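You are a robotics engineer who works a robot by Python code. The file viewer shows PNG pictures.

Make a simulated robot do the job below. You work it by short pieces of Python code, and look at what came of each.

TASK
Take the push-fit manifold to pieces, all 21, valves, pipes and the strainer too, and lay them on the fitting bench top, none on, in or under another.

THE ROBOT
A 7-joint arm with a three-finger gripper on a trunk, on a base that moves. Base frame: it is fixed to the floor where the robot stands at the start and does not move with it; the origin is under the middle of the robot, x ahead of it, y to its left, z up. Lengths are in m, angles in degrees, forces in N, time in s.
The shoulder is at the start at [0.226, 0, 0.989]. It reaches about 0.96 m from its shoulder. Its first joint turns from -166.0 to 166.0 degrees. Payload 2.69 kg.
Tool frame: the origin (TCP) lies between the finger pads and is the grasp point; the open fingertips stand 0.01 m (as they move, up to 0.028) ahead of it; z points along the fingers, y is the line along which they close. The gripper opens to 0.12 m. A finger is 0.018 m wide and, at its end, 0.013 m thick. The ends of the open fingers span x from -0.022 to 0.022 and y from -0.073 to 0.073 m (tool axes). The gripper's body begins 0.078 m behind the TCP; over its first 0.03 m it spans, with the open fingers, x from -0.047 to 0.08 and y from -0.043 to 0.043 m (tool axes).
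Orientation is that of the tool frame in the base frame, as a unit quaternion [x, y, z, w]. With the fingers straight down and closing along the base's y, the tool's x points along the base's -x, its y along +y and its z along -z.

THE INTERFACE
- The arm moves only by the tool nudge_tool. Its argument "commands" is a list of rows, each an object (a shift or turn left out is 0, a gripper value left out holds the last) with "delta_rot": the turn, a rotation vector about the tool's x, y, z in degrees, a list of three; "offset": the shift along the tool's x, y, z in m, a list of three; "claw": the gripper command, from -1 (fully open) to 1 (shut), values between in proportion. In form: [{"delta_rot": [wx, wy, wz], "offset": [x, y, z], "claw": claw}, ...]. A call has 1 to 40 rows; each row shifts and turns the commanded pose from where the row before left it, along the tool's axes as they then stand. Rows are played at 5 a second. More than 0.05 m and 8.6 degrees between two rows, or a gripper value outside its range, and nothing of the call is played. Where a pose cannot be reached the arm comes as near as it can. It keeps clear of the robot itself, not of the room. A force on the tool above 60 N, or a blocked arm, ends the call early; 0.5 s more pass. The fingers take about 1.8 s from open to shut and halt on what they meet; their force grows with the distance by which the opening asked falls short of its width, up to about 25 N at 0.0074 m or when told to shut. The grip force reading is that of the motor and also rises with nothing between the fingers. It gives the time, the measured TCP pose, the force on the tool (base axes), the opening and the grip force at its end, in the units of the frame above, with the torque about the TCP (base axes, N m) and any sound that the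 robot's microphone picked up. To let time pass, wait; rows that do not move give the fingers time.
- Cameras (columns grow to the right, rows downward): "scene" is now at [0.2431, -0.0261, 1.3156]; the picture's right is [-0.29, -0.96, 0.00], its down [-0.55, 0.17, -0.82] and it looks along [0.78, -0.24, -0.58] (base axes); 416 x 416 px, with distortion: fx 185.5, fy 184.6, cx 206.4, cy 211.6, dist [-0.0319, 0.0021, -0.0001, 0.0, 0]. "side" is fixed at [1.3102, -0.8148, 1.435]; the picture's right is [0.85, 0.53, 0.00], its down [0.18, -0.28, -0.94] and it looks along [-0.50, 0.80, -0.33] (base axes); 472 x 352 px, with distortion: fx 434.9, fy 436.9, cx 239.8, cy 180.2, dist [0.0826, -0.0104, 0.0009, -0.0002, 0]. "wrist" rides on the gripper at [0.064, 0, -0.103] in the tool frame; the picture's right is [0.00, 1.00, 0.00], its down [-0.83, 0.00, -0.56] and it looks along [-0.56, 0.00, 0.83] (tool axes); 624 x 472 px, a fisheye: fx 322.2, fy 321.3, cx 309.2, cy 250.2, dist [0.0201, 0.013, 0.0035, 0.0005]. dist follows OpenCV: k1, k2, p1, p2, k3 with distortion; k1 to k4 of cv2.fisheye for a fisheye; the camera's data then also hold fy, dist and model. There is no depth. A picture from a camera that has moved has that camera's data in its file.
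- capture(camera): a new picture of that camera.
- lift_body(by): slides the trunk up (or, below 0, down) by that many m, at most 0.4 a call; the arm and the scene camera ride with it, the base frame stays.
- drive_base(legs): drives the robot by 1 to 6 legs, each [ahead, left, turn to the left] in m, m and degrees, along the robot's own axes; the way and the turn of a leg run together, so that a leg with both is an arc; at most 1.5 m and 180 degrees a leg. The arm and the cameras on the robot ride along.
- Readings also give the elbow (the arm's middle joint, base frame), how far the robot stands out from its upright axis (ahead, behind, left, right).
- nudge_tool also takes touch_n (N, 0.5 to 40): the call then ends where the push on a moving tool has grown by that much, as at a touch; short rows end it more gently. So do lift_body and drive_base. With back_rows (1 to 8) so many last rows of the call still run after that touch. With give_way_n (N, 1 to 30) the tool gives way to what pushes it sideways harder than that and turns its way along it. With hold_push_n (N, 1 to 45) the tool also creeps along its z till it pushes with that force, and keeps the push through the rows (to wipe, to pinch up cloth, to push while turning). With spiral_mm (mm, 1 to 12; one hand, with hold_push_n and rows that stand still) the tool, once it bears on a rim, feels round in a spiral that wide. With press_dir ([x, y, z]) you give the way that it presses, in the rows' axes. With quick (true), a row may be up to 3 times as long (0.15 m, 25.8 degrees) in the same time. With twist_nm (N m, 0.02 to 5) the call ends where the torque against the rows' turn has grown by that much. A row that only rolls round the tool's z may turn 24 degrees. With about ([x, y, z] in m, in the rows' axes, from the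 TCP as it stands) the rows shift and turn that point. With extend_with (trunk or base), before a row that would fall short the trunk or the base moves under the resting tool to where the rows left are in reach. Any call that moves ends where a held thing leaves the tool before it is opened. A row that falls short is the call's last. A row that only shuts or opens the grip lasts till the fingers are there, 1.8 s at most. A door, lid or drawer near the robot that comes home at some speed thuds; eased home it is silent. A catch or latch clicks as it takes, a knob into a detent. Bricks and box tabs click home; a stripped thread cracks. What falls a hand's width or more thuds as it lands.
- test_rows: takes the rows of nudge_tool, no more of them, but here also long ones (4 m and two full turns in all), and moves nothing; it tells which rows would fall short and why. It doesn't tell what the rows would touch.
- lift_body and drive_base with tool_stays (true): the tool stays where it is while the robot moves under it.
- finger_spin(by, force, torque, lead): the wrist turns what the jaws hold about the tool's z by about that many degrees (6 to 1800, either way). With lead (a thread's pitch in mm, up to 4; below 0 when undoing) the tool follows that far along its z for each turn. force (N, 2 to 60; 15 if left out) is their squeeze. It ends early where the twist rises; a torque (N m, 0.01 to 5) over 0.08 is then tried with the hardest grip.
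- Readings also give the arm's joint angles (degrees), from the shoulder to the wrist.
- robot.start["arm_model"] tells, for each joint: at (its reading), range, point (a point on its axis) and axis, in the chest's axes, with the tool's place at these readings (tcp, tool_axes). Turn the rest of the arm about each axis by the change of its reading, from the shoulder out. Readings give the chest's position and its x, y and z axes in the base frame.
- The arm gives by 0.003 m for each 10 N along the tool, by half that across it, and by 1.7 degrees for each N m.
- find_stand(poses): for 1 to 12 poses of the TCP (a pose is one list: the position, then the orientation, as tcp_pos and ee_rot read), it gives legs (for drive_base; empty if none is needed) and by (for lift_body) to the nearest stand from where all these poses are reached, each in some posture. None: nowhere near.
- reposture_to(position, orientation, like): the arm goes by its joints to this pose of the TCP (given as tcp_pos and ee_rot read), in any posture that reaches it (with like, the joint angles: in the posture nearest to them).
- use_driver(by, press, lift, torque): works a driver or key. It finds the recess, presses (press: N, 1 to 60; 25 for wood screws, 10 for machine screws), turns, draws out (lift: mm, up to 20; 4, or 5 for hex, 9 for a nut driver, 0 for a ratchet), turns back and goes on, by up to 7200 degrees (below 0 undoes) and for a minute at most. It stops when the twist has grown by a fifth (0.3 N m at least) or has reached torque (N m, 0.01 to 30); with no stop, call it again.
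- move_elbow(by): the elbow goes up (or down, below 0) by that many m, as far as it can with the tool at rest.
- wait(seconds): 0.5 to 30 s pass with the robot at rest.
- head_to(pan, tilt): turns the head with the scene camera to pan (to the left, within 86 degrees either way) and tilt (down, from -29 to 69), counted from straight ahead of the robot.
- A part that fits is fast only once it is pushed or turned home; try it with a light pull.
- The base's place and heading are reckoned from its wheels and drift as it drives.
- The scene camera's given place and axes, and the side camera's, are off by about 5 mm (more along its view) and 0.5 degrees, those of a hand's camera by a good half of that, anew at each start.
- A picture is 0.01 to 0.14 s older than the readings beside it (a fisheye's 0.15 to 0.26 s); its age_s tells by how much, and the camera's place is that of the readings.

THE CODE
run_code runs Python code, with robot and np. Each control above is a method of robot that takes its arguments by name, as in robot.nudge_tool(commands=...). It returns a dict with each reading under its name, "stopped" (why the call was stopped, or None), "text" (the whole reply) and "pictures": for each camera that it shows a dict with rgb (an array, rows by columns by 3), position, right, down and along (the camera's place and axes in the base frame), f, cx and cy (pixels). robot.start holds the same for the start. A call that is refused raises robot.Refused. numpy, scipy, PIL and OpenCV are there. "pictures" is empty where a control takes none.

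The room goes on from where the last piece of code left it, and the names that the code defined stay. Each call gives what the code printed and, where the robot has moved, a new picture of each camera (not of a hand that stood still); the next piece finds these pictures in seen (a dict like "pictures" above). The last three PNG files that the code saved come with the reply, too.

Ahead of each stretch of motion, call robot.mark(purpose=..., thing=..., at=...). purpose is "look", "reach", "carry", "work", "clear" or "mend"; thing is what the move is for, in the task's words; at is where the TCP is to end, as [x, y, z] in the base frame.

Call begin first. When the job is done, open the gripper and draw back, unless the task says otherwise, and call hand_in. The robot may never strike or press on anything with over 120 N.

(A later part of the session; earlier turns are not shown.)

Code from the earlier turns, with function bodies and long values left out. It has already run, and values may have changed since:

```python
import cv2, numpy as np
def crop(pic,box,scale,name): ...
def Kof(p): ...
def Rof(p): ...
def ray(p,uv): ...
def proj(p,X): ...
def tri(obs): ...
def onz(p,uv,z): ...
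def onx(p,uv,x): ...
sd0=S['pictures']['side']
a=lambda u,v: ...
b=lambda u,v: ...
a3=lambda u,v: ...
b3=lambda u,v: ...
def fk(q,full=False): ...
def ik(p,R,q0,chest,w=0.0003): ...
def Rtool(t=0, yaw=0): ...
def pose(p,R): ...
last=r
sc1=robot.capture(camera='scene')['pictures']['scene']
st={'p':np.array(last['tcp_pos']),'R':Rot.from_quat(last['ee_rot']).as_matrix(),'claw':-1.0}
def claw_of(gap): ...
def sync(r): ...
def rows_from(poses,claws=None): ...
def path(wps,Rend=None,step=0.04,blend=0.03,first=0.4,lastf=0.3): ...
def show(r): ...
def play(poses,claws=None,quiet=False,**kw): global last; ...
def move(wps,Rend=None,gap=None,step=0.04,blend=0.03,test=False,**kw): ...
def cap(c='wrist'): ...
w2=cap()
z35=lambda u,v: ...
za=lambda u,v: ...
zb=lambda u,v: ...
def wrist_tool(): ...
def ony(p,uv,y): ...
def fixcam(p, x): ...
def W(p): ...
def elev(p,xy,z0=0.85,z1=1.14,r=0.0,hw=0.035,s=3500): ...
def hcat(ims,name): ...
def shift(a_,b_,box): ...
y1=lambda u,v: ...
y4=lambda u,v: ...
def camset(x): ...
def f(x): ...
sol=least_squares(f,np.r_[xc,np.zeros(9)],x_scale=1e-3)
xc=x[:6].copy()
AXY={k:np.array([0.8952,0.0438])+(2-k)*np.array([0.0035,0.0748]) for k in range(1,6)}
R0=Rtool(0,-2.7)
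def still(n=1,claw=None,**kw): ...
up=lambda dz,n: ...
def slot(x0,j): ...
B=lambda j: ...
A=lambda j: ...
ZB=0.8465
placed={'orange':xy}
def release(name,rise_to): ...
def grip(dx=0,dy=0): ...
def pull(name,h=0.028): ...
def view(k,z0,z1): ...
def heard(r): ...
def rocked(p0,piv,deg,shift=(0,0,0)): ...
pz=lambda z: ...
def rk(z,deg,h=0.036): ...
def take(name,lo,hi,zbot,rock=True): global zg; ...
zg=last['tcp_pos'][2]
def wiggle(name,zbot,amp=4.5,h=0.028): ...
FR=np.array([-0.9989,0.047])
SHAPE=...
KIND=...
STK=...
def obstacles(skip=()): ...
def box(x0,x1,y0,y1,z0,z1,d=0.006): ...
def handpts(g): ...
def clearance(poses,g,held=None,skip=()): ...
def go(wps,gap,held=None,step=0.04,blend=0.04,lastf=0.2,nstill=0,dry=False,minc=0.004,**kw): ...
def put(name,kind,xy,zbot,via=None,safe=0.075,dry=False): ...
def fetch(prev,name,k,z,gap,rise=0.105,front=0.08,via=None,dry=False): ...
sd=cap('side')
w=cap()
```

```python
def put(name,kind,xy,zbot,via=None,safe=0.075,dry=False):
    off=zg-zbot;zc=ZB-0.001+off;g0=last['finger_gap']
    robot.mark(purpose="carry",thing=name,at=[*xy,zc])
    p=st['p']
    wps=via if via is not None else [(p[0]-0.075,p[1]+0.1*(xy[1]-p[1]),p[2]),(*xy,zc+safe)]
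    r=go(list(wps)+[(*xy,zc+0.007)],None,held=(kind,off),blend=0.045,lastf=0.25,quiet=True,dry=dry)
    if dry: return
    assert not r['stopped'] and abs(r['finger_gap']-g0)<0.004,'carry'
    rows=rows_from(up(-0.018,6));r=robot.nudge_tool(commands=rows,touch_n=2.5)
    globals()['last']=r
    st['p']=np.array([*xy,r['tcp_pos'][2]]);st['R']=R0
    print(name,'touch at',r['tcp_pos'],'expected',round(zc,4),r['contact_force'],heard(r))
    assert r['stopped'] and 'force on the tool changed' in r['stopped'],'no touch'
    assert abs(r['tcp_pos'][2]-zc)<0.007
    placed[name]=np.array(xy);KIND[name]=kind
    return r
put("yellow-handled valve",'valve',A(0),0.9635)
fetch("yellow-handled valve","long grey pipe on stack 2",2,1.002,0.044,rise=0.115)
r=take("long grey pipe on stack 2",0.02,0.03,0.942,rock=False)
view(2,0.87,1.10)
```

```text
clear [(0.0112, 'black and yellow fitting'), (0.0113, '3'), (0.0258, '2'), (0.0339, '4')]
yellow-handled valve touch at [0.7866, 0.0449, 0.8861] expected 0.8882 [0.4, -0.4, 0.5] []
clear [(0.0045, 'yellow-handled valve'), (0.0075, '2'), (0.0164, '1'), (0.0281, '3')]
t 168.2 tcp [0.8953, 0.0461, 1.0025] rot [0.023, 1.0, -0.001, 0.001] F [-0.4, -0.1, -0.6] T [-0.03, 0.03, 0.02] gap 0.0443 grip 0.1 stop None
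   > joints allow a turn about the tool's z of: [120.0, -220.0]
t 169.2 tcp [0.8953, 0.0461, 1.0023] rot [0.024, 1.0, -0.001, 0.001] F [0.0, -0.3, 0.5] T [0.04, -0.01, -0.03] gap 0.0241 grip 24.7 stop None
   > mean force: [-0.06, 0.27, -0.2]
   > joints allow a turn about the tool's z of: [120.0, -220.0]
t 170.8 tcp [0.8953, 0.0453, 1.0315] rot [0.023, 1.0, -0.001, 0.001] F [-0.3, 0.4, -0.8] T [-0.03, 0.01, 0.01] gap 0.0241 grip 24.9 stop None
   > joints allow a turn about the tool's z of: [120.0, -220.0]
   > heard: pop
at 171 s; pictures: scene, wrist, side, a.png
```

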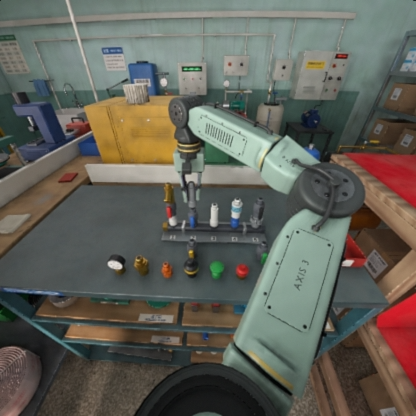

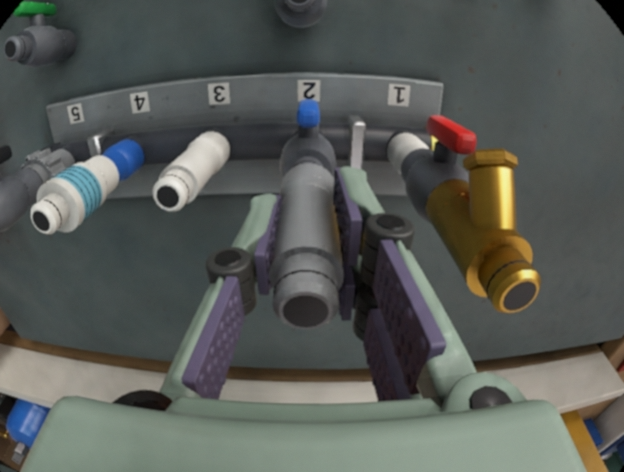

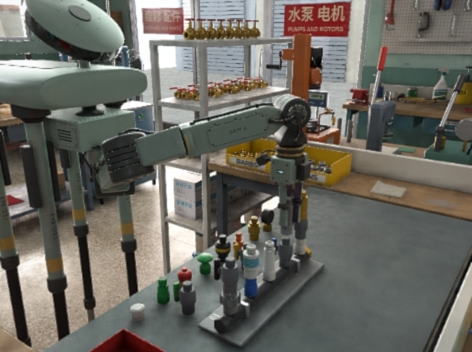

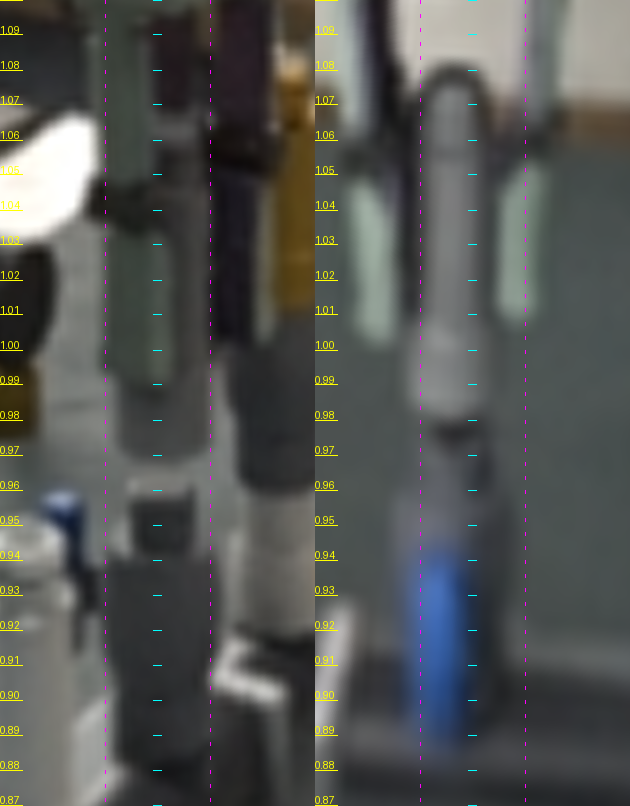

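```python
STK[2].pop()
def fetch(prev,name,k,z,gap,rise=0.115,front=0.08,via=None,dry=False):
    xy=st['p'][:2].copy();z0=st['p'][2];gr=last['finger_gap']+0.02
    tgt=(*AXY[k],z)
    wps=[(*xy,z0+rise)]+(via if via is not None else [(AXY[k][0]-front,AXY[k][1]+0.047*front,z+0.008)])+[tgt]
    poses,fr=path(wps,R0,0.04,0.045,first=0.35,lastf=0.2)
    top=ZB+max(s[3] for s in SHAPE[KIND[prev]])
    n=next(i for i,(p,_) in enumerate(poses) if p[2]-0.028>top+0.005)
    claws=[claw_of(gr if i<=n else gap) for i in range(len(poses))]
    c1=clearance(poses[:n+2],gr);c2=clearance(poses,gap,skip=(prev,));c3=[c for c in clearance(poses,gr) if c[1]==prev]
    print('clear',c1[:2],c2[:3],c3,n,len(poses))
    t=robot.test_rows(commands=rows_from(poses,claws))['text']
    if dry: print(t);return
    assert min(c1[0][0],c2[0][0],*[c[0] for c in c3])>=0.004 and len(poses)-n>=4,'clearance'
    assert 'every row is in reach' in t,t
    release(prev,z0+rise)
    robot.mark(purpose="reach",thing=name,at=list(tgt))
    r=play(poses,claws)
    assert not r['stopped'] and np.linalg.norm(np.array(r['tcp_pos'])-tgt)<0.004 and np.linalg.norm(r['contact_force'])<3,'reach'
    return r
put("long grey pipe",'long',A(2),0.942,via=[(0.812,0.052,st['p'][2]),(*A(2),0.995)])
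fetch("long grey pipe","brass strainer on stack 1",1,1.030,0.048,front=0.09)
r=grip();zg=last['tcp_pos'][2]
assert 0.025<r['finger_gap']<0.033
robot.mark(purpose="work",thing="brass strainer on stack 1",at=[*st['p'][:2],zg+0.028])
p0=st['p'].copy();hh=zg-0.996
r=play([rk(zg+0.0015,1.75,hh),rk(zg+0.002,3.5,hh)])
```

```text
clear [(0.0097, '2'), (0.0195, '1'), (0.0309, 'brass check valve'), (0.0374, 'pressure gauge')]
long grey pipe touch at [0.7947, 0.1948, 0.9017] expected 0.9058 [-0.6, 0.0, 0.8] []
clear [(0.0076, 'long grey pipe'), (0.0275, '1')] [(0.0095, '1'), (0.034, 'pressure gauge'), (0.0349, 'brass check valve')] [(0.0076, 'long grey pipe')] 2 9
t 177.7 tcp [0.8985, 0.119, 1.0328] rot [0.023, 1.0, 0.0, 0.001] F [-0.2, -0.7, 0.1] T [0.0, -0.01, 0.01] gap 0.0481 grip 0.1 stop None
   > joints allow a turn about the tool's z of: [120.0, -230.0]
t 178.7 tcp [0.8986, 0.1189, 1.0328] rot [0.023, 1.0, 0.0, 0.001] F [1.3, 0.8, -0.1] T [-0.01, -0.03, -0.02] gap 0.0285 grip 24.7 stop None
   > mean force: [-0.07, -0.1, 0.04]
   > joints allow a turn about the tool's z of: [120.0, -230.0]
t 179.4 tcp [0.8995, 0.1241, 1.0336] rot [0.023, 0.999, -0.027, -0.001] F [-0.9, 2.3, -9.6] T [0.23, 0.02, -0.04] gap 0.0285 grip 24.5 stop None
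   > joints allow a turn about the tool's z of: [120.0, -230.0]
at 179 s; pictures: scene, wrist, side
```

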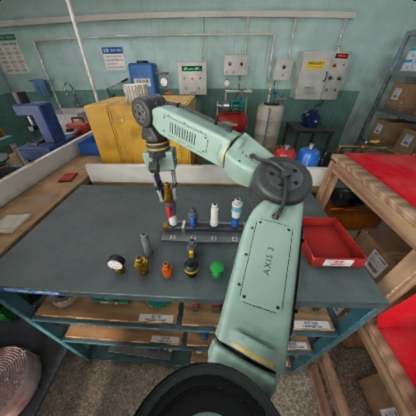

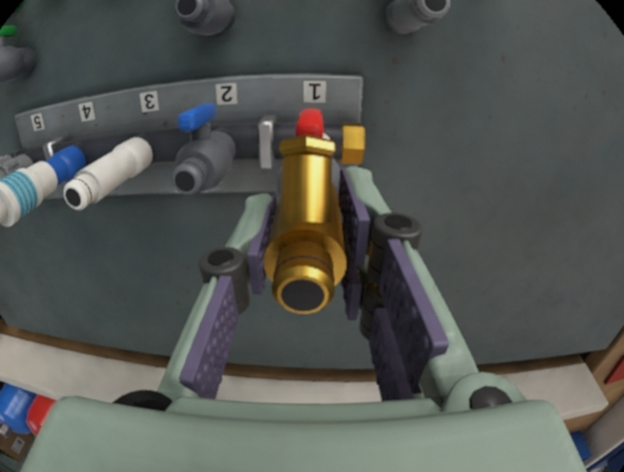

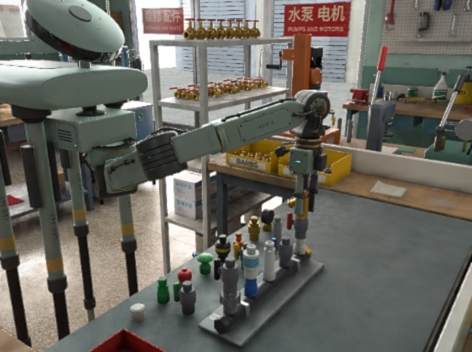

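```python
r=robot.wait(seconds=0.5);last=r;show(r)
w=cap();sc=cap('scene');sd=cap('side')
crop(w,(230,70,390,330),4,'b.png')
hcat([elev(sc1,AXY[1],z0=0.87,z1=1.08,s=4500,hw=0.035),elev(sc,AXY[1],z0=0.87,z1=1.08,s=4500,hw=0.035),elev(sd0,AXY[1],z0=0.87,z1=1.08,s=4500,hw=0.035),elev(sd,AXY[1],z0=0.87,z1=1.08,s=4500,hw=0.035)],'a.png')
for z_ in (0.99,0.95): print(proj(W(w),np.array([*(AXY[1]+FR*0.033),z_])))
print(proj(W(w),np.array([0.860,0.122,0.859])))
```

```text
t 179.9 tcp [0.8995, 0.1239, 1.0337] rot [0.024, 0.999, -0.026, -0.001] F [-1.3, 2.3, -9.7] T [0.22, 0.04, -0.01] gap 0.0285 grip 24.9 stop None
   > mean force: [-0.57, 2.84, -9.85]
[305.3564 132.5246]
[309.6452 117.6324]
[315.9142  91.7836]
at 180 s; pictures: scene, wrist, side, b.png, a.png
```

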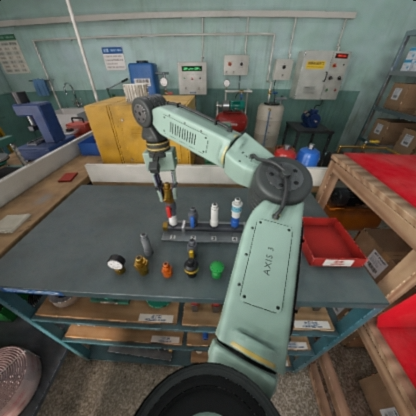

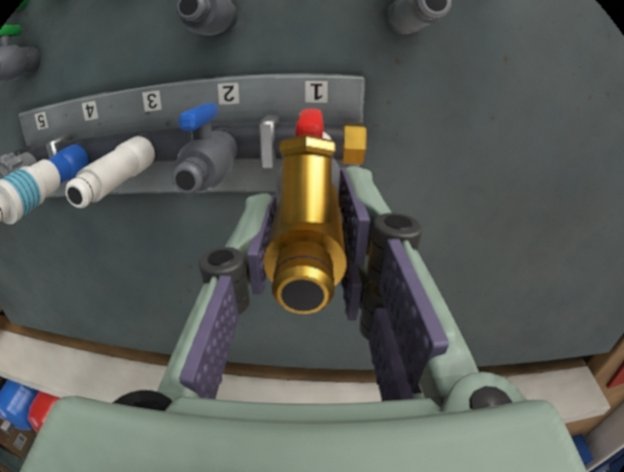

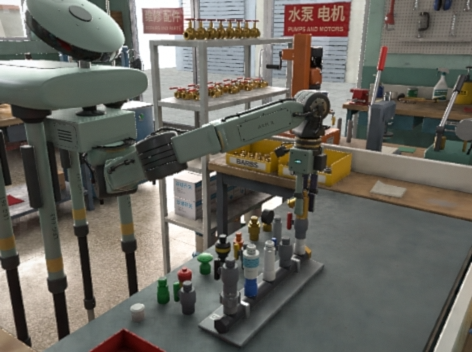

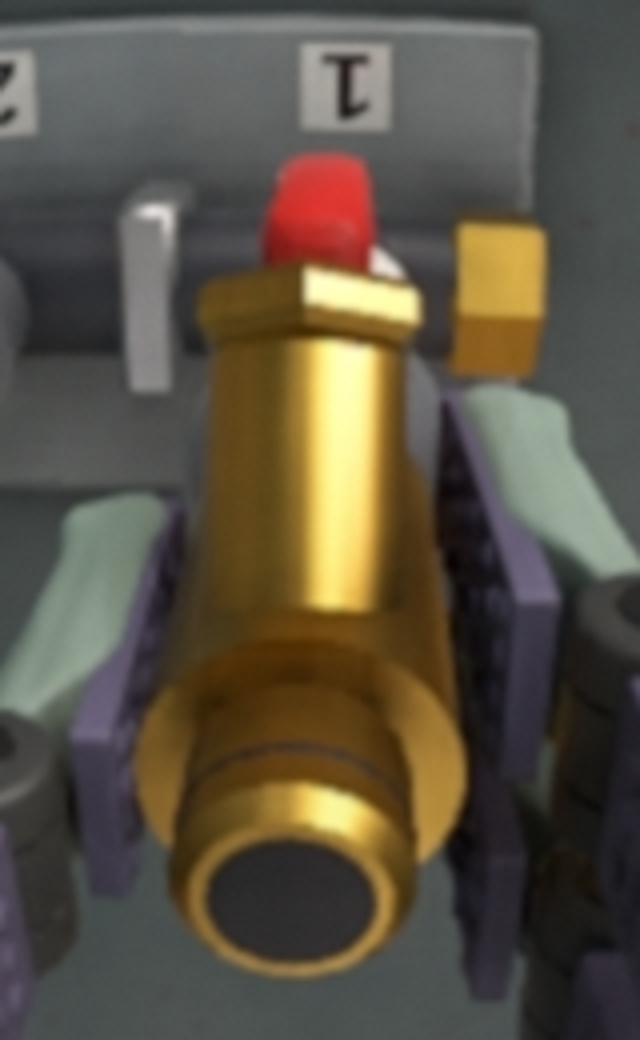

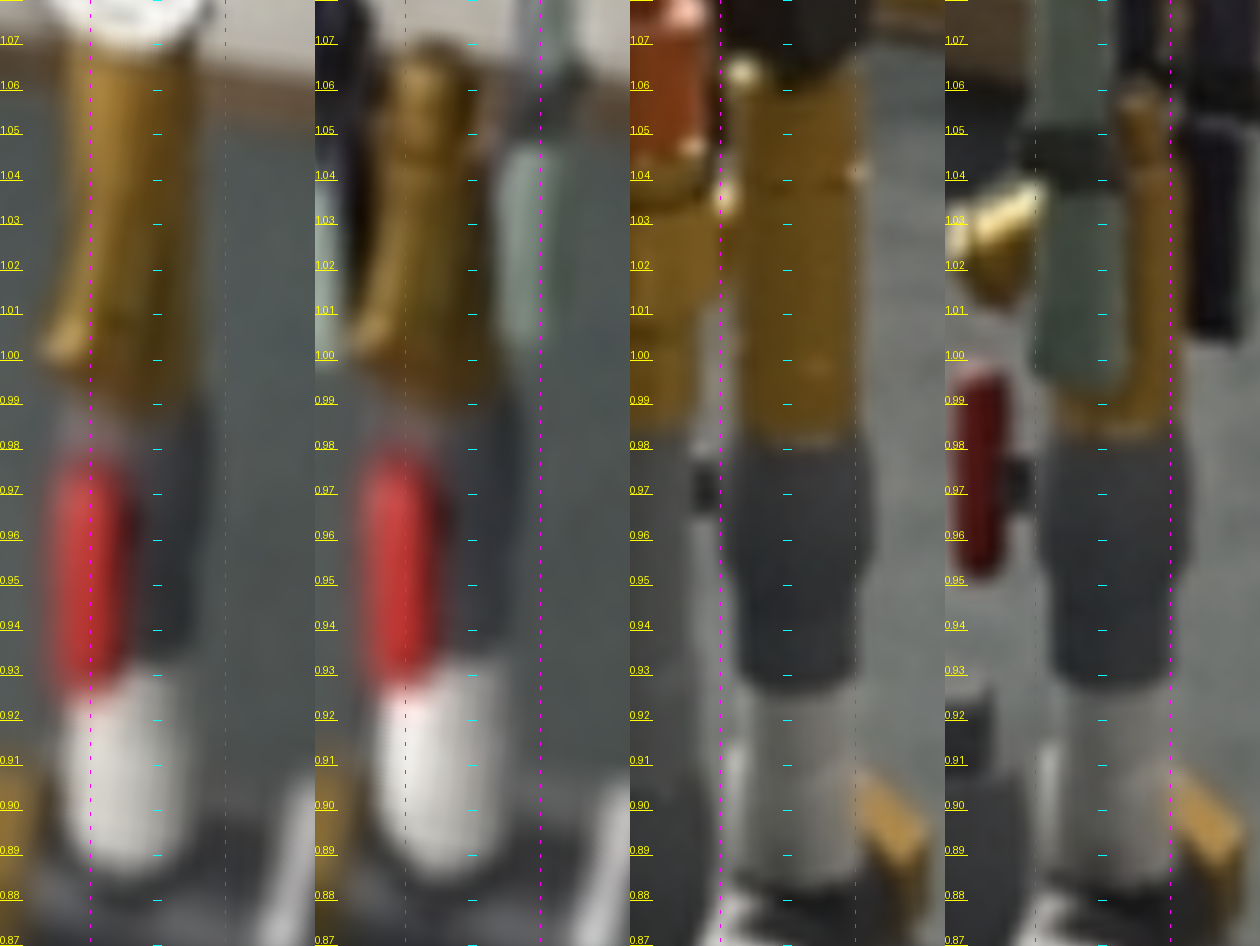

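```python
r=play([rk(1.0345,0,hh),rk(1.0345,-4.5,hh),rk(1.0348,0,hh),rk(1.0352,4.5,hh)])
assert r['contact_force'][2]>-10.5 and abs(r['torque'][0])<0.33
seq=[(1.0357,0),(1.0363,-4.5),(1.0369,0),(1.0376,4.5),(1.0384,0),(1.0393,-4.5),(1.0402,0),(1.0412,2.7),(1.044,0),(1.049,0),(1.055,0),(1.060,0)]
r=play([rk(z_,a_,hh) for z_,a_ in seq])
view(1,0.87,1.10)
```

```text
t 181.1 tcp [0.9006, 0.1258, 1.0352] rot [0.024, 0.999, -0.038, -0.001] F [-0.9, 3.4, -7.6] T [0.32, -0.08, 0.02] gap 0.0285 grip 25.2 stop None
   > joints allow a turn about the tool's z of: [120.0, -230.0]
t 184.0 tcp [0.8981, 0.1195, 1.0615] rot [0.024, 1.0, -0.002, 0.002] F [-0.1, -0.5, -2.2] T [0.04, 0.01, 0.0] gap 0.0282 grip 25.2 stop None
   > joints allow a turn about the tool's z of: [120.0, -230.0]
   > heard: pop
at 184 s; pictures: scene, wrist, side, a.png
```

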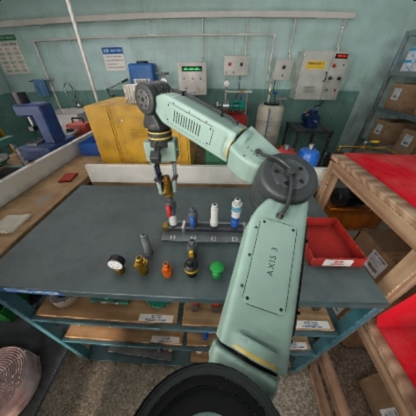

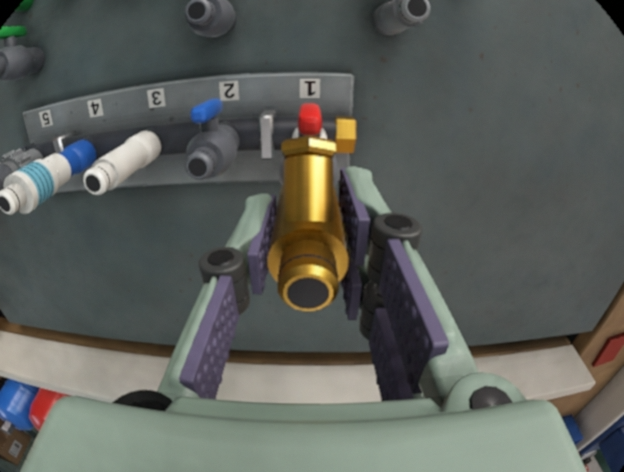

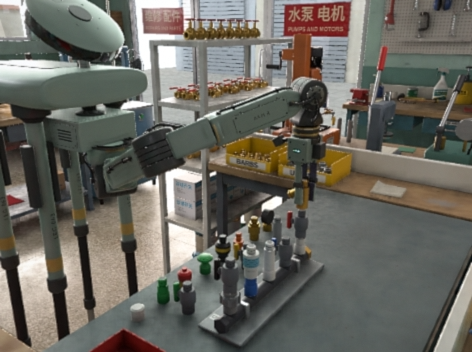

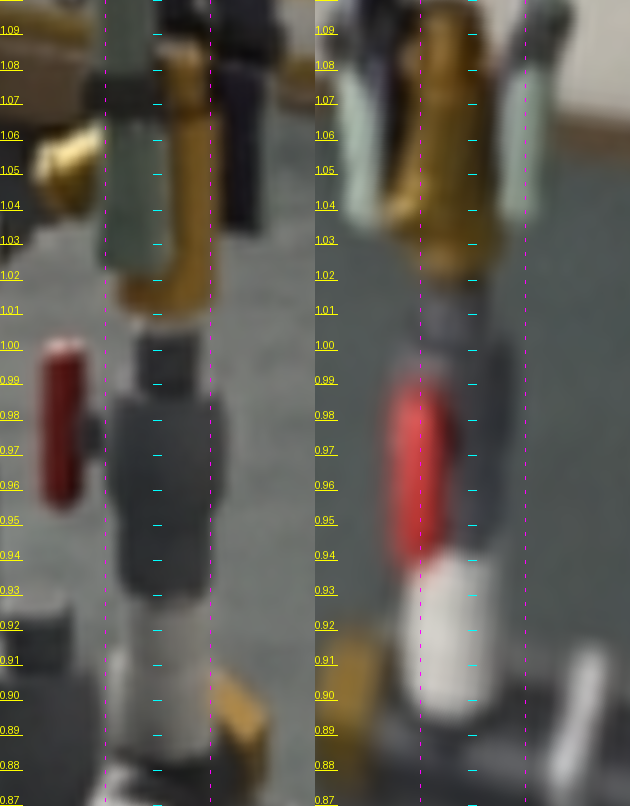

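```python
STK[1]=[('short',0.885),('valve',0.932)]
Ls=np.array([0.945,0.25])
put("brass strainer",'strainer',Ls,0.9885,via=[(0.925,0.20,1.062),(*Ls,0.985)])
def over(k,z): return [(*AXY[k],z)]
fetch("brass strainer","red-handled valve on stack 1",1,0.975,0.052,rise=0.14,via=over(1,1.065))
def take(name,lo,hi,zbot,rock=True):
    global zg
    r=grip();zg=st['p'][2]
    assert lo<r['finger_gap']<hi and np.linalg.norm(r['contact_force'])<12,'grip'
    return wiggle(name,zbot) if rock else pull(name)
r=take("red-handled valve on stack 1",0.029,0.039,0.932,rock=True)
view(1,0.87,1.08)
```

```text
clear [(0.0088, '1'), (0.0534, 'header'), (0.0684, 'long grey pipe'), (0.0749, '2')]
brass strainer touch at [0.9455, 0.2506, 0.893] expected 0.8898 [0.4, -0.8, 1.5] []
clear [(0.0096, 'brass strainer'), (0.0468, 'header')] [(0.0071, '1'), (0.019, '2'), (0.0454, 'header')] [(0.0096, 'brass strainer')] 2 11
t 190.8 tcp [0.8986, 0.1209, 0.9755] rot [0.024, 1.0, 0.0, 0.001] F [0.5, -0.1, -0.3] T [-0.03, 0.01, -0.02] gap 0.0518 grip 0.0 stop None
   > joints allow a turn about the tool's z of: [120.0, -230.0]
t 191.8 tcp [0.8986, 0.121, 0.9755] rot [0.024, 1.0, 0.0, 0.001] F [0.2, -0.1, -0.1] T [0.01, 0.0, -0.03] gap 0.0344 grip 25.2 stop None
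   > mean force: [0.11, 0.04, 0.06]
   > joints allow a turn about the tool's z of: [120.0, -230.0]
t 193.1 tcp [0.8984, 0.1172, 0.9783] rot [0.024, 0.999, 0.038, 0.0] F [-0.8, 0.9, -4.8] T [-0.01, 0.0, -0.02] gap 0.0344 grip 25.1 stop None
   > joints allow a turn about the tool's z of: [120.0, -230.0]
t 196.2 tcp [0.9006, 0.1212, 1.0037] rot [0.025, 1.0, -0.001, 0.001] F [0.5, 0.0, 0.1] T [-0.01, -0.02, -0.05] gap 0.0344 grip 25.4 stop None
   > joints allow a turn about the tool's z of: [120.0, -230.0]
   > heard: pop
at 196 s; pictures: scene, wrist, side, a.png
```

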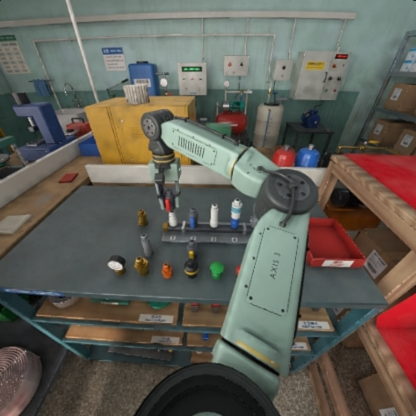

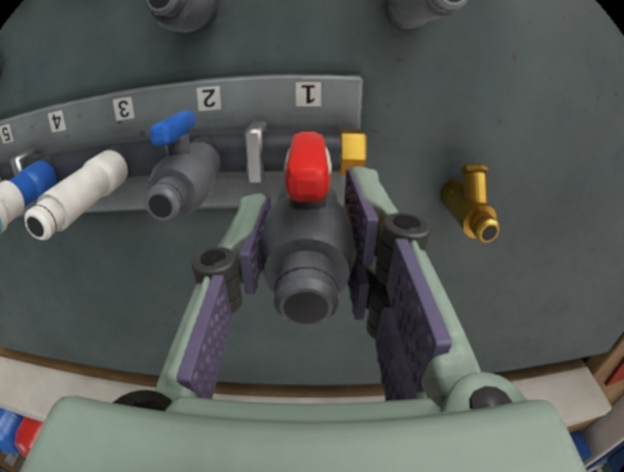

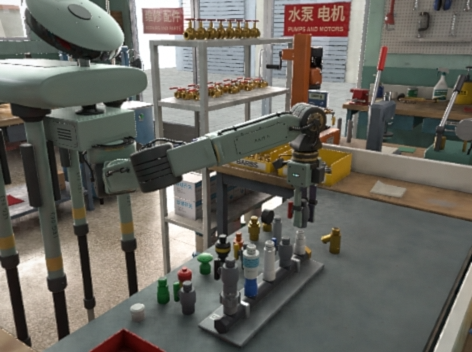

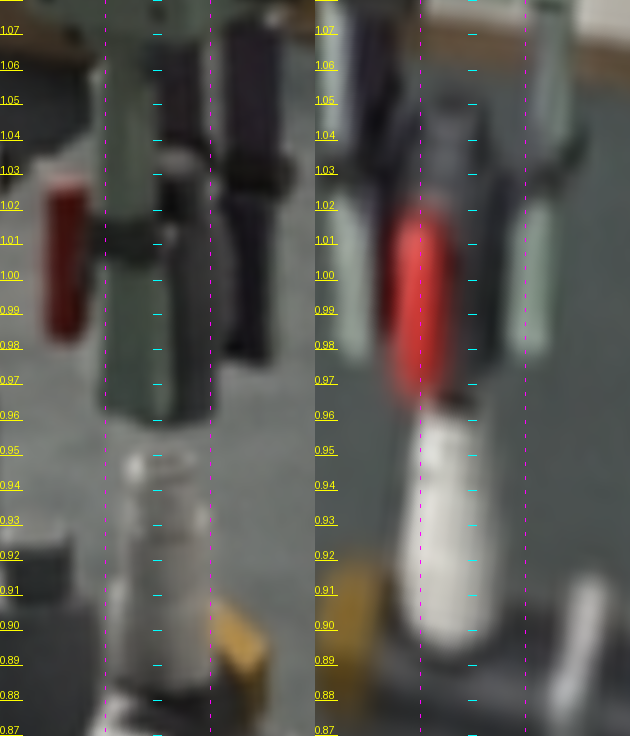

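```python
STK[1].pop()
C=camset(np.r_[xc,sol.x[6:]])
print('clip45',*tri([(C['w2'],z35(486,190)),(C['w4'],y4(735,298)),(C['r1'],y1(352,277))]))
print('clip12',*tri([(C['w3'],z35(620,138)),(C['w4'],z35(640,192)),(C['w2'],za(418,218))]))
sd=cap('side');w=cap()
hcat([elev(sd,AXY[k],z0=0.85,z1=1.02,s=5000,hw=0.035) for k in (3,4,5)],'a.png')
crop(w2,(225,140,305,230),10,'b.png')
```

```text
clip45 [ 0.8689 -0.1398  0.8849] [array([0.9, 0. ]), array([-1.1,  1.2]), array([ 0.2, -1.2])]
clip12 [0.8793 0.0846 0.8885] [array([-0.2, -0. ]), array([0.1, 0.2]), array([ 0.1, -0.1])]
at 196 s; pictures: a.png, b.png
```

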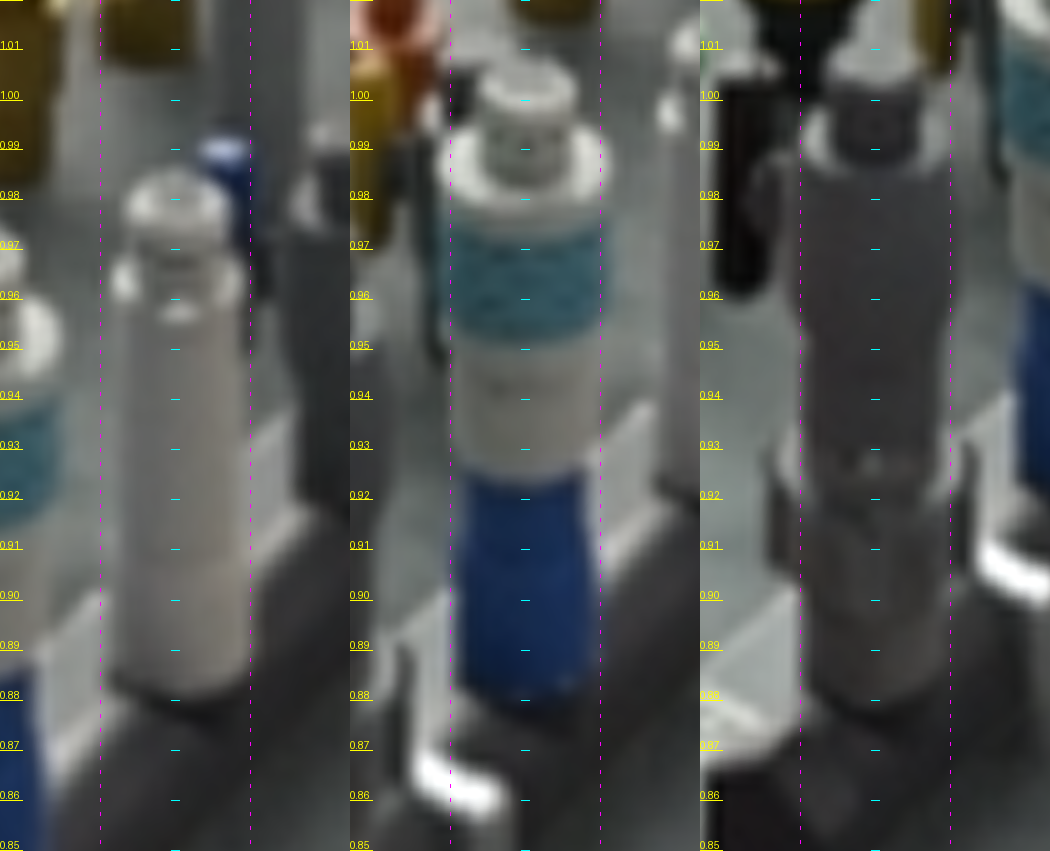

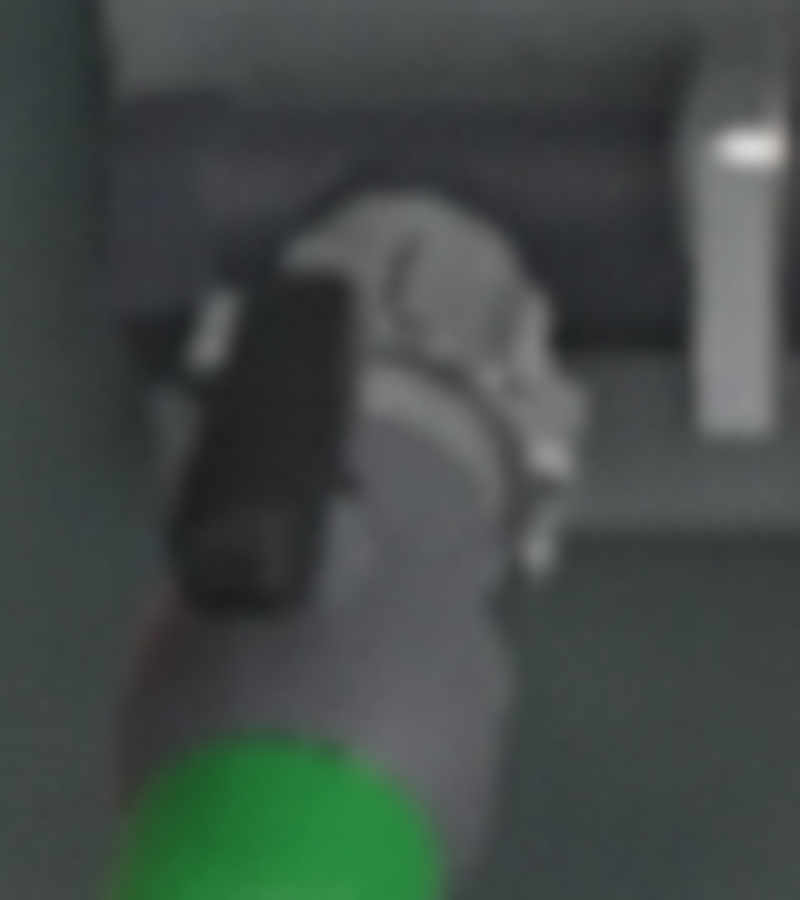

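```python
L2=np.array([0.862,0.262])
put("red-handled valve",'valve',L2,0.9325,via=[(0.882,0.20,1.005),(*L2,0.965)])
fetch("red-handled valve","short white pipe on port 1",1,0.926,0.046,rise=0.11,via=over(1,1.005))
r=take("short white pipe on port 1",0.024,0.031,0.885,rock=False)
view(1,0.84,1.02)
```

```text
clear [(0.0137, '1'), (0.0246, 'brass strainer'), (0.035, 'long grey pipe'), (0.0373, '2')]
red-handled valve touch at [0.8631, 0.2632, 0.8858] expected 0.888 [0.2, 0.1, 0.7] []
clear [(0.0097, 'red-handled valve'), (0.027, 'long grey pipe')] [(0.0072, '1'), (0.008, 'clip'), (0.0124, '2')] [(0.0097, 'red-handled valve')] 2 10
t 203.0 tcp [0.9, 0.1213, 0.9258] rot [0.024, 1.0, 0.0, 0.001] F [-1.1, -0.2, -0.1] T [0.0, -0.03, 0.02] gap 0.0461 grip 0.1 stop None
   > joints allow a turn about the tool's z of: [120.0, -230.0]
t 203.9 tcp [0.9, 0.1212, 0.9257] rot [0.025, 1.0, 0.0, 0.002] F [0.7, -0.3, -0.4] T [0.0, 0.0, 0.0] gap 0.0283 grip 24.5 stop None
   > mean force: [0.13, -0.09, 0.45]
   > joints allow a turn about the tool's z of: [120.0, -230.0]
t 205.5 tcp [0.8992, 0.1207, 0.9555] rot [0.024, 1.0, 0.0, 0.003] F [-0.3, 0.2, 0.3] T [0.0, 0.01, 0.0] gap 0.0283 grip 25.2 stop None
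   > joints allow a turn about the tool's z of: [120.0, -230.0]
   > heard: pop
at 206 s; pictures: scene, wrist, side, a.png
```

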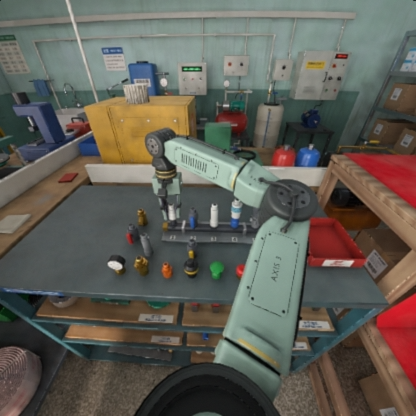

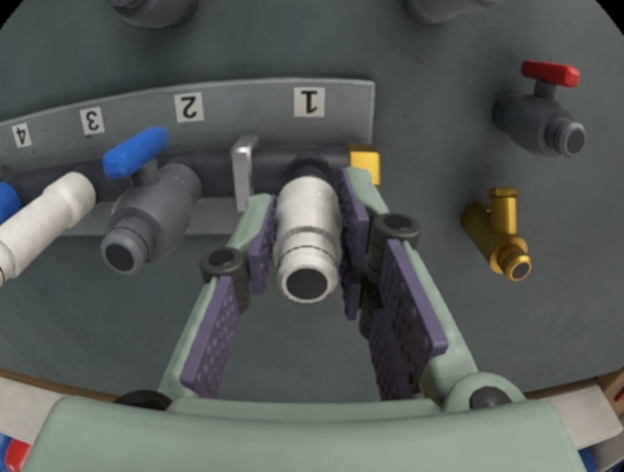

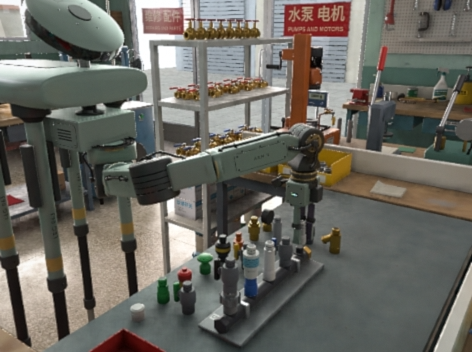

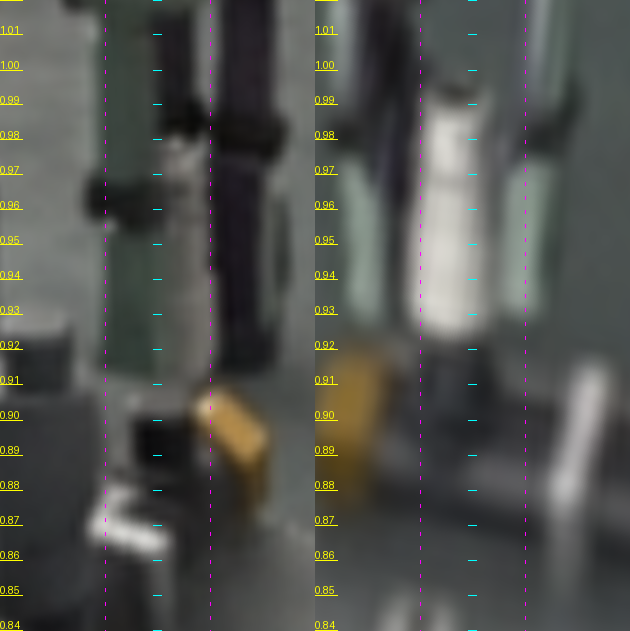

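```python
STK[1].pop()
K1=np.array([1.012,0.114])
put("short white pipe",'short',K1,0.885,via=[(*K1,0.957)])
fetch("short white pipe","blue-handled valve on port 2",2,0.929,0.052,rise=0.10,via=over(2,1.005))
r=take("blue-handled valve on port 2",0.029,0.039,0.885,rock=True)
view(2,0.84,1.04)
```

```text
clear [(0.0101, '1'), (0.026, '2'), (0.029, 'header'), (0.0294, 'clip')]
short white pipe touch at [1.0112, 0.1146, 0.8831] expected 0.8865 [-0.3, 0.1, 2.0] []
clear [(0.0096, 'short white pipe'), (0.0323, '2')] [(0.0068, '2'), (0.011, 'clip'), (0.0124, '3')] [(0.0096, 'short white pipe')] 2 10
t 212.2 tcp [0.8965, 0.0449, 0.9299] rot [0.023, 1.0, 0.001, 0.003] F [0.5, 1.1, 0.0] T [0.03, -0.01, 0.02] gap 0.0522 grip 0.0 stop None
   > joints allow a turn about the tool's z of: [120.0, -220.0]
t 213.1 tcp [0.8964, 0.0451, 0.9301] rot [0.023, 1.0, 0.001, 0.003] F [0.9, 0.7, 0.8] T [0.01, 0.02, -0.01] gap 0.0345 grip 24.8 stop None
   > mean force: [0.44, 0.26, 0.14]
   > joints allow a turn about the tool's z of: [120.0, -220.0]
t 214.2 tcp [0.8953, 0.042, 0.9302] rot [0.023, 0.999, 0.035, 0.002] F [-0.7, 0.8, -7.1] T [-0.09, -0.07, -0.03] gap 0.0345 grip 25.2 stop None
   > joints allow a turn about the tool's z of: [130.0, -220.0]
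t 217.3 tcp [0.8954, 0.0444, 0.9564] rot [0.023, 1.0, 0.0, 0.001] F [0.3, -0.1, -0.7] T [0.01, -0.01, -0.01] gap 0.0345 grip 24.7 stop None
   > joints allow a turn about the tool's z of: [120.0, -220.0]
   > heard: pop
at 217 s; pictures: scene, wrist, side, a.png
```

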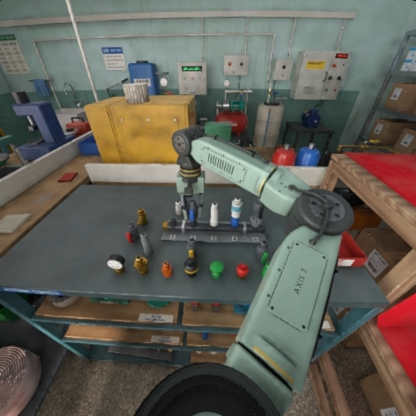

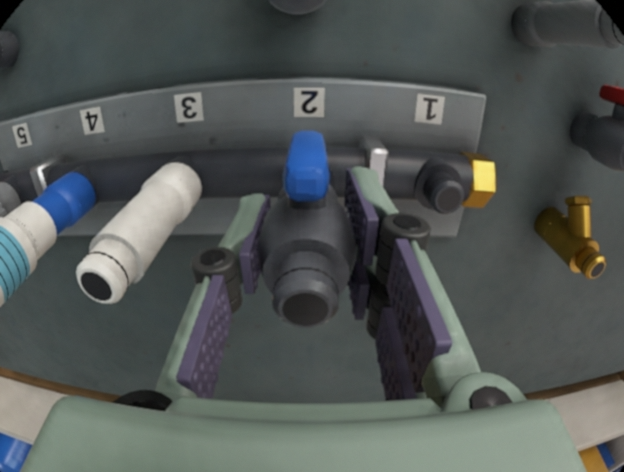

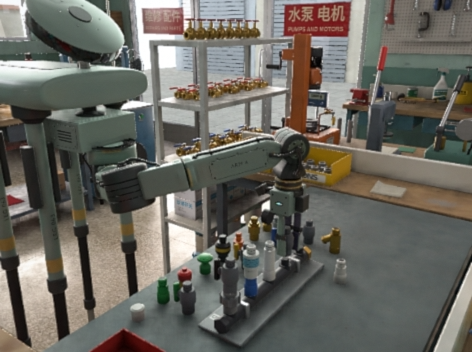

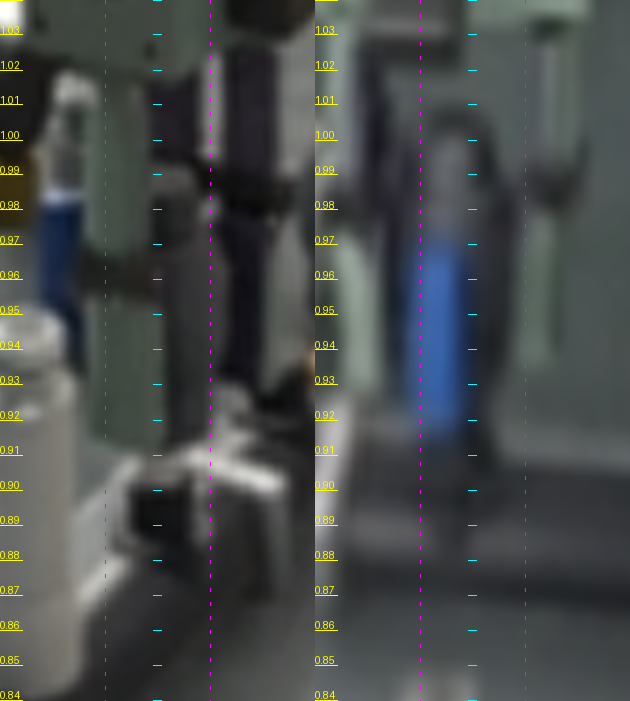

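```python
STK[2].pop()
K2=np.array([1.022,0.035])
put("blue-handled valve",'valve',K2,0.886,via=[(*K2,0.962)])
fetch("blue-handled valve","long white pipe on port 3",3,0.946,0.044,rise=0.115,via=over(3,1.025))
r=take("long white pipe on port 3",0.02,0.03,0.885,rock=False)
view(3,0.84,1.04)
```

```text
clear [(0.0114, '2'), (0.0227, '3'), (0.0281, 'short white pipe'), (0.0283, 'clip')]
blue-handled valve touch at [1.0215, 0.0358, 0.8845] expected 0.8885 [0.2, 0.7, 0.3] []
clear [(0.0097, 'blue-handled valve'), (0.0173, 'short white pipe')] [(0.0059, '3'), (0.0134, '4'), (0.0219, 'short white pipe')] [(0.0097, 'blue-handled valve')] 2 10
t 223.9 tcp [0.8908, -0.0304, 0.9454] rot [0.024, 1.0, -0.001, 0.002] F [-0.7, -1.3, 0.2] T [0.02, 0.0, -0.01] gap 0.0438 grip 0.1 stop None
   > joints allow a turn about the tool's z of: [130.0, -220.0]
t 224.9 tcp [0.8909, -0.0301, 0.9453] rot [0.026, 1.0, -0.002, 0.002] F [0.4, 0.2, -0.3] T [-0.02, -0.01, -0.09] gap 0.0246 grip 24.8 stop None
   > mean force: [-0.04, 0.53, -0.19]
   > joints allow a turn about the tool's z of: [130.0, -220.0]
t 226.5 tcp [0.8914, -0.0294, 0.9742] rot [0.024, 1.0, -0.002, 0.001] F [0.0, -0.4, -0.2] T [-0.03, 0.0, -0.01] gap 0.0246 grip 24.7 stop None
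   > joints allow a turn about the tool's z of: [130.0, -220.0]
   > heard: pop
at 227 s; pictures: scene, wrist, side, a.png
```

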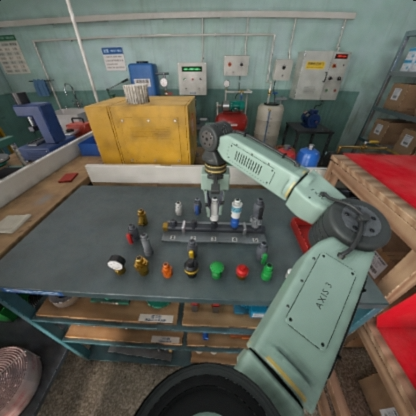

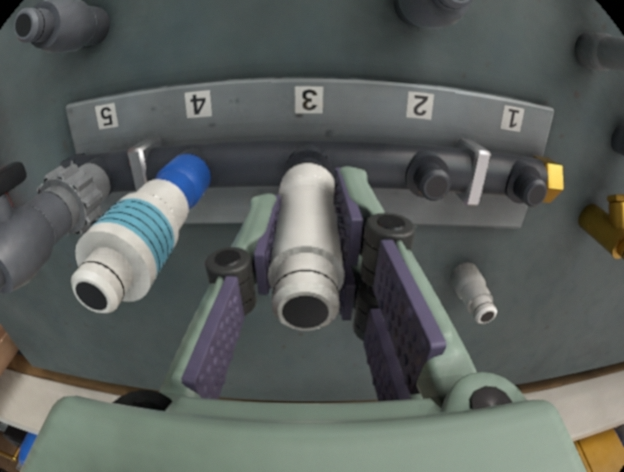

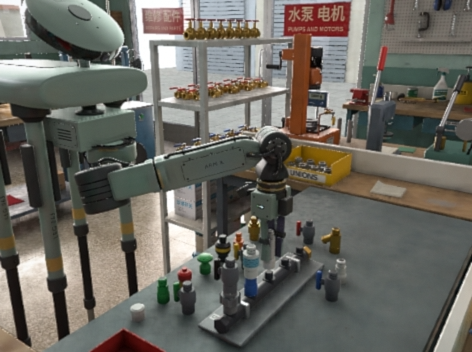

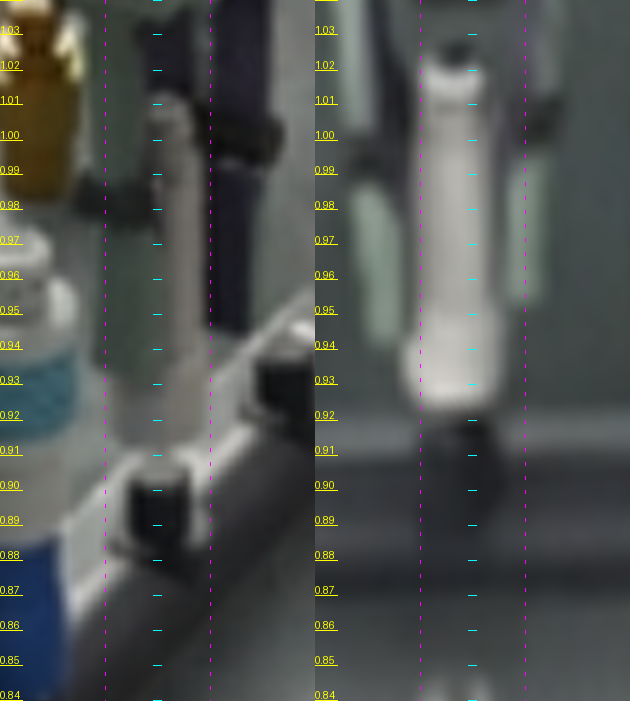

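```python
STK[3].pop()
K3=np.array([1.012,-0.045])
put("long white pipe",'long',K3,0.886,via=[(*K3,0.978)])
fetch("long white pipe","white and blue filter on stack 4",4,0.975,0.053,rise=0.13,via=over(4,1.05))
r=take("white and blue filter on stack 4",0.03,0.039,0.929,rock=False)
view(4,0.84,1.06)
```

```text
clear [(0.0112, '3'), (0.0167, '4'), (0.03, 'header'), (0.0305, 'blue-handled valve')]
long white pipe touch at [1.0117, -0.0448, 0.9022] expected 0.9055 [0.5, 0.1, 1.5] []
clear [(0.0078, 'long white pipe'), (0.0231, 'blue-handled valve')] [(0.0075, '4'), (0.0089, '5'), (0.0199, 'blue-handled valve')] [(0.0078, 'long white pipe')] 2 10
t 233.1 tcp [0.8883, -0.1031, 0.9746] rot [0.024, 1.0, -0.002, 0.001] F [-0.3, -0.2, 0.3] T [0.02, -0.04, -0.03] gap 0.053 grip 0.0 stop None
   > joints allow a turn about the tool's z of: [140.0, -210.0]
t 234.1 tcp [0.888, -0.1052, 0.9744] rot [0.024, 1.0, -0.002, 0.001] F [-0.2, -0.3, 0.5] T [-0.02, 0.0, -0.01] gap 0.0329 grip 25.0 stop None
   > mean force: [0.03, -0.36, 0.13]
   > joints allow a turn about the tool's z of: [140.0, -210.0]
t 235.7 tcp [0.888, -0.1032, 1.0017] rot [0.024, 1.0, -0.002, 0.001] F [0.0, -0.8, -0.5] T [0.02, 0.03, -0.01] gap 0.0329 grip 25.0 stop None
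   > joints allow a turn about the tool's z of: [140.0, -210.0]
   > heard: pop, pop
at 236 s; pictures: scene, wrist, side, a.png
```

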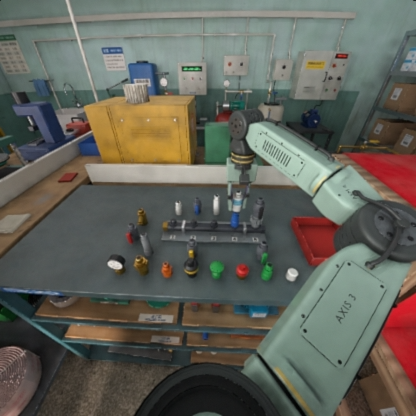

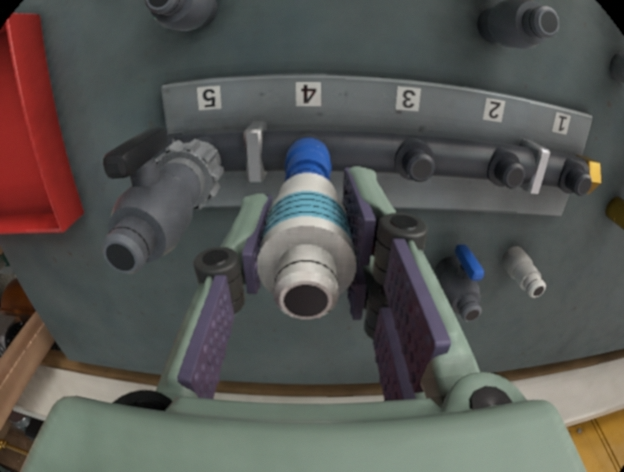

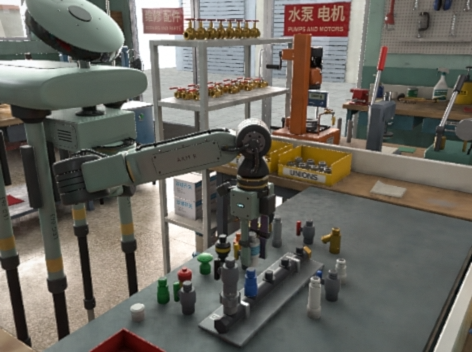

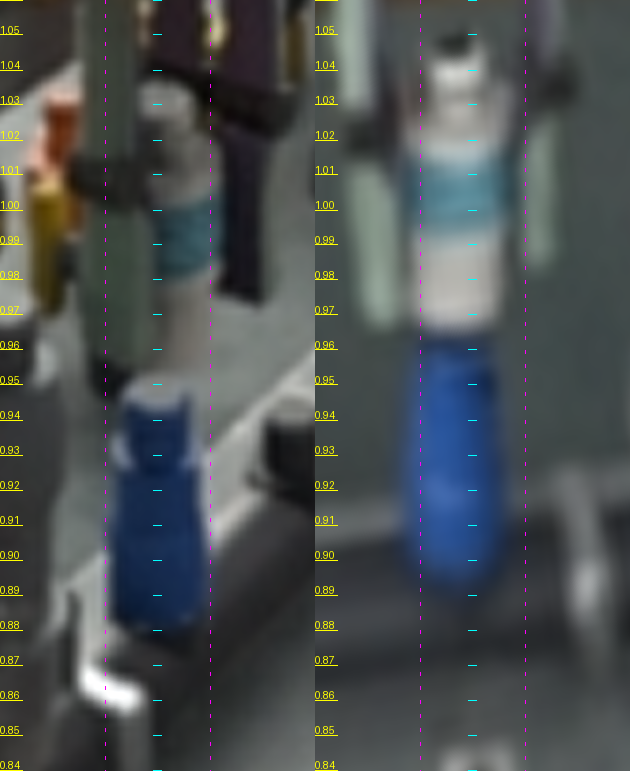

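```python
STK[4].pop()
K4=np.array([1.008,-0.122])
put("white and blue filter",'filter',K4,0.930,via=[(0.985,-0.112,1.003),(*K4,0.96)])
fetch("white and blue filter","black-handled valve on stack 5",5,0.976,0.052,rise=0.14,via=over(5,1.055))
r=take("black-handled valve on stack 5",0.029,0.039,0.932,rock=True)
view(5,0.84,1.06)
```

```text
clear [(0.011, '4'), (0.0226, 'long white pipe'), (0.0258, '5'), (0.0696, 'clip')]
white and blue filter touch at [1.0068, -0.1214, 0.8874] expected 0.8905 [0.2, 0.8, 0.7] []
clear [(0.0089, 'white and blue filter'), (0.0142, 'long white pipe')] [(0.0074, '5'), (0.0146, 'long white pipe'), (0.0255, '4')] [(0.0089, 'white and blue filter')] 2 11
t 242.8 tcp [0.8841, -0.1786, 0.9763] rot [0.024, 1.0, -0.002, 0.001] F [0.0, 0.4, 0.0] T [-0.01, -0.01, -0.03] gap 0.0522 grip 0.0 stop None
   > joints allow a turn about the tool's z of: [150.0, -200.0]
t 243.7 tcp [0.8841, -0.1788, 0.9763] rot [0.024, 1.0, -0.002, 0.001] F [-0.4, 0.0, -0.5] T [0.04, -0.01, 0.0] gap 0.0343 grip 25.0 stop None
   > mean force: [0.12, -0.18, 0.11]
   > joints allow a turn about the tool's z of: [150.0, -200.0]
t 244.8 tcp [0.8838, -0.1812, 0.9775] rot [0.024, 0.999, 0.036, 0.001] F [-1.9, -0.2, -7.5] T [-0.09, 0.06, -0.02] gap 0.0343 grip 25.0 stop None
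   > joints allow a turn about the tool's z of: [150.0, -200.0]
t 247.9 tcp [0.8846, -0.1787, 1.0042] rot [0.024, 1.0, -0.002, 0.0] F [-0.1, 0.4, -0.8] T [-0.04, -0.03, 0.01] gap 0.0343 grip 24.7 stop None
   > joints allow a turn about the tool's z of: [150.0, -200.0]
   > heard: pop
at 248 s; pictures: scene, wrist, side, a.png
```

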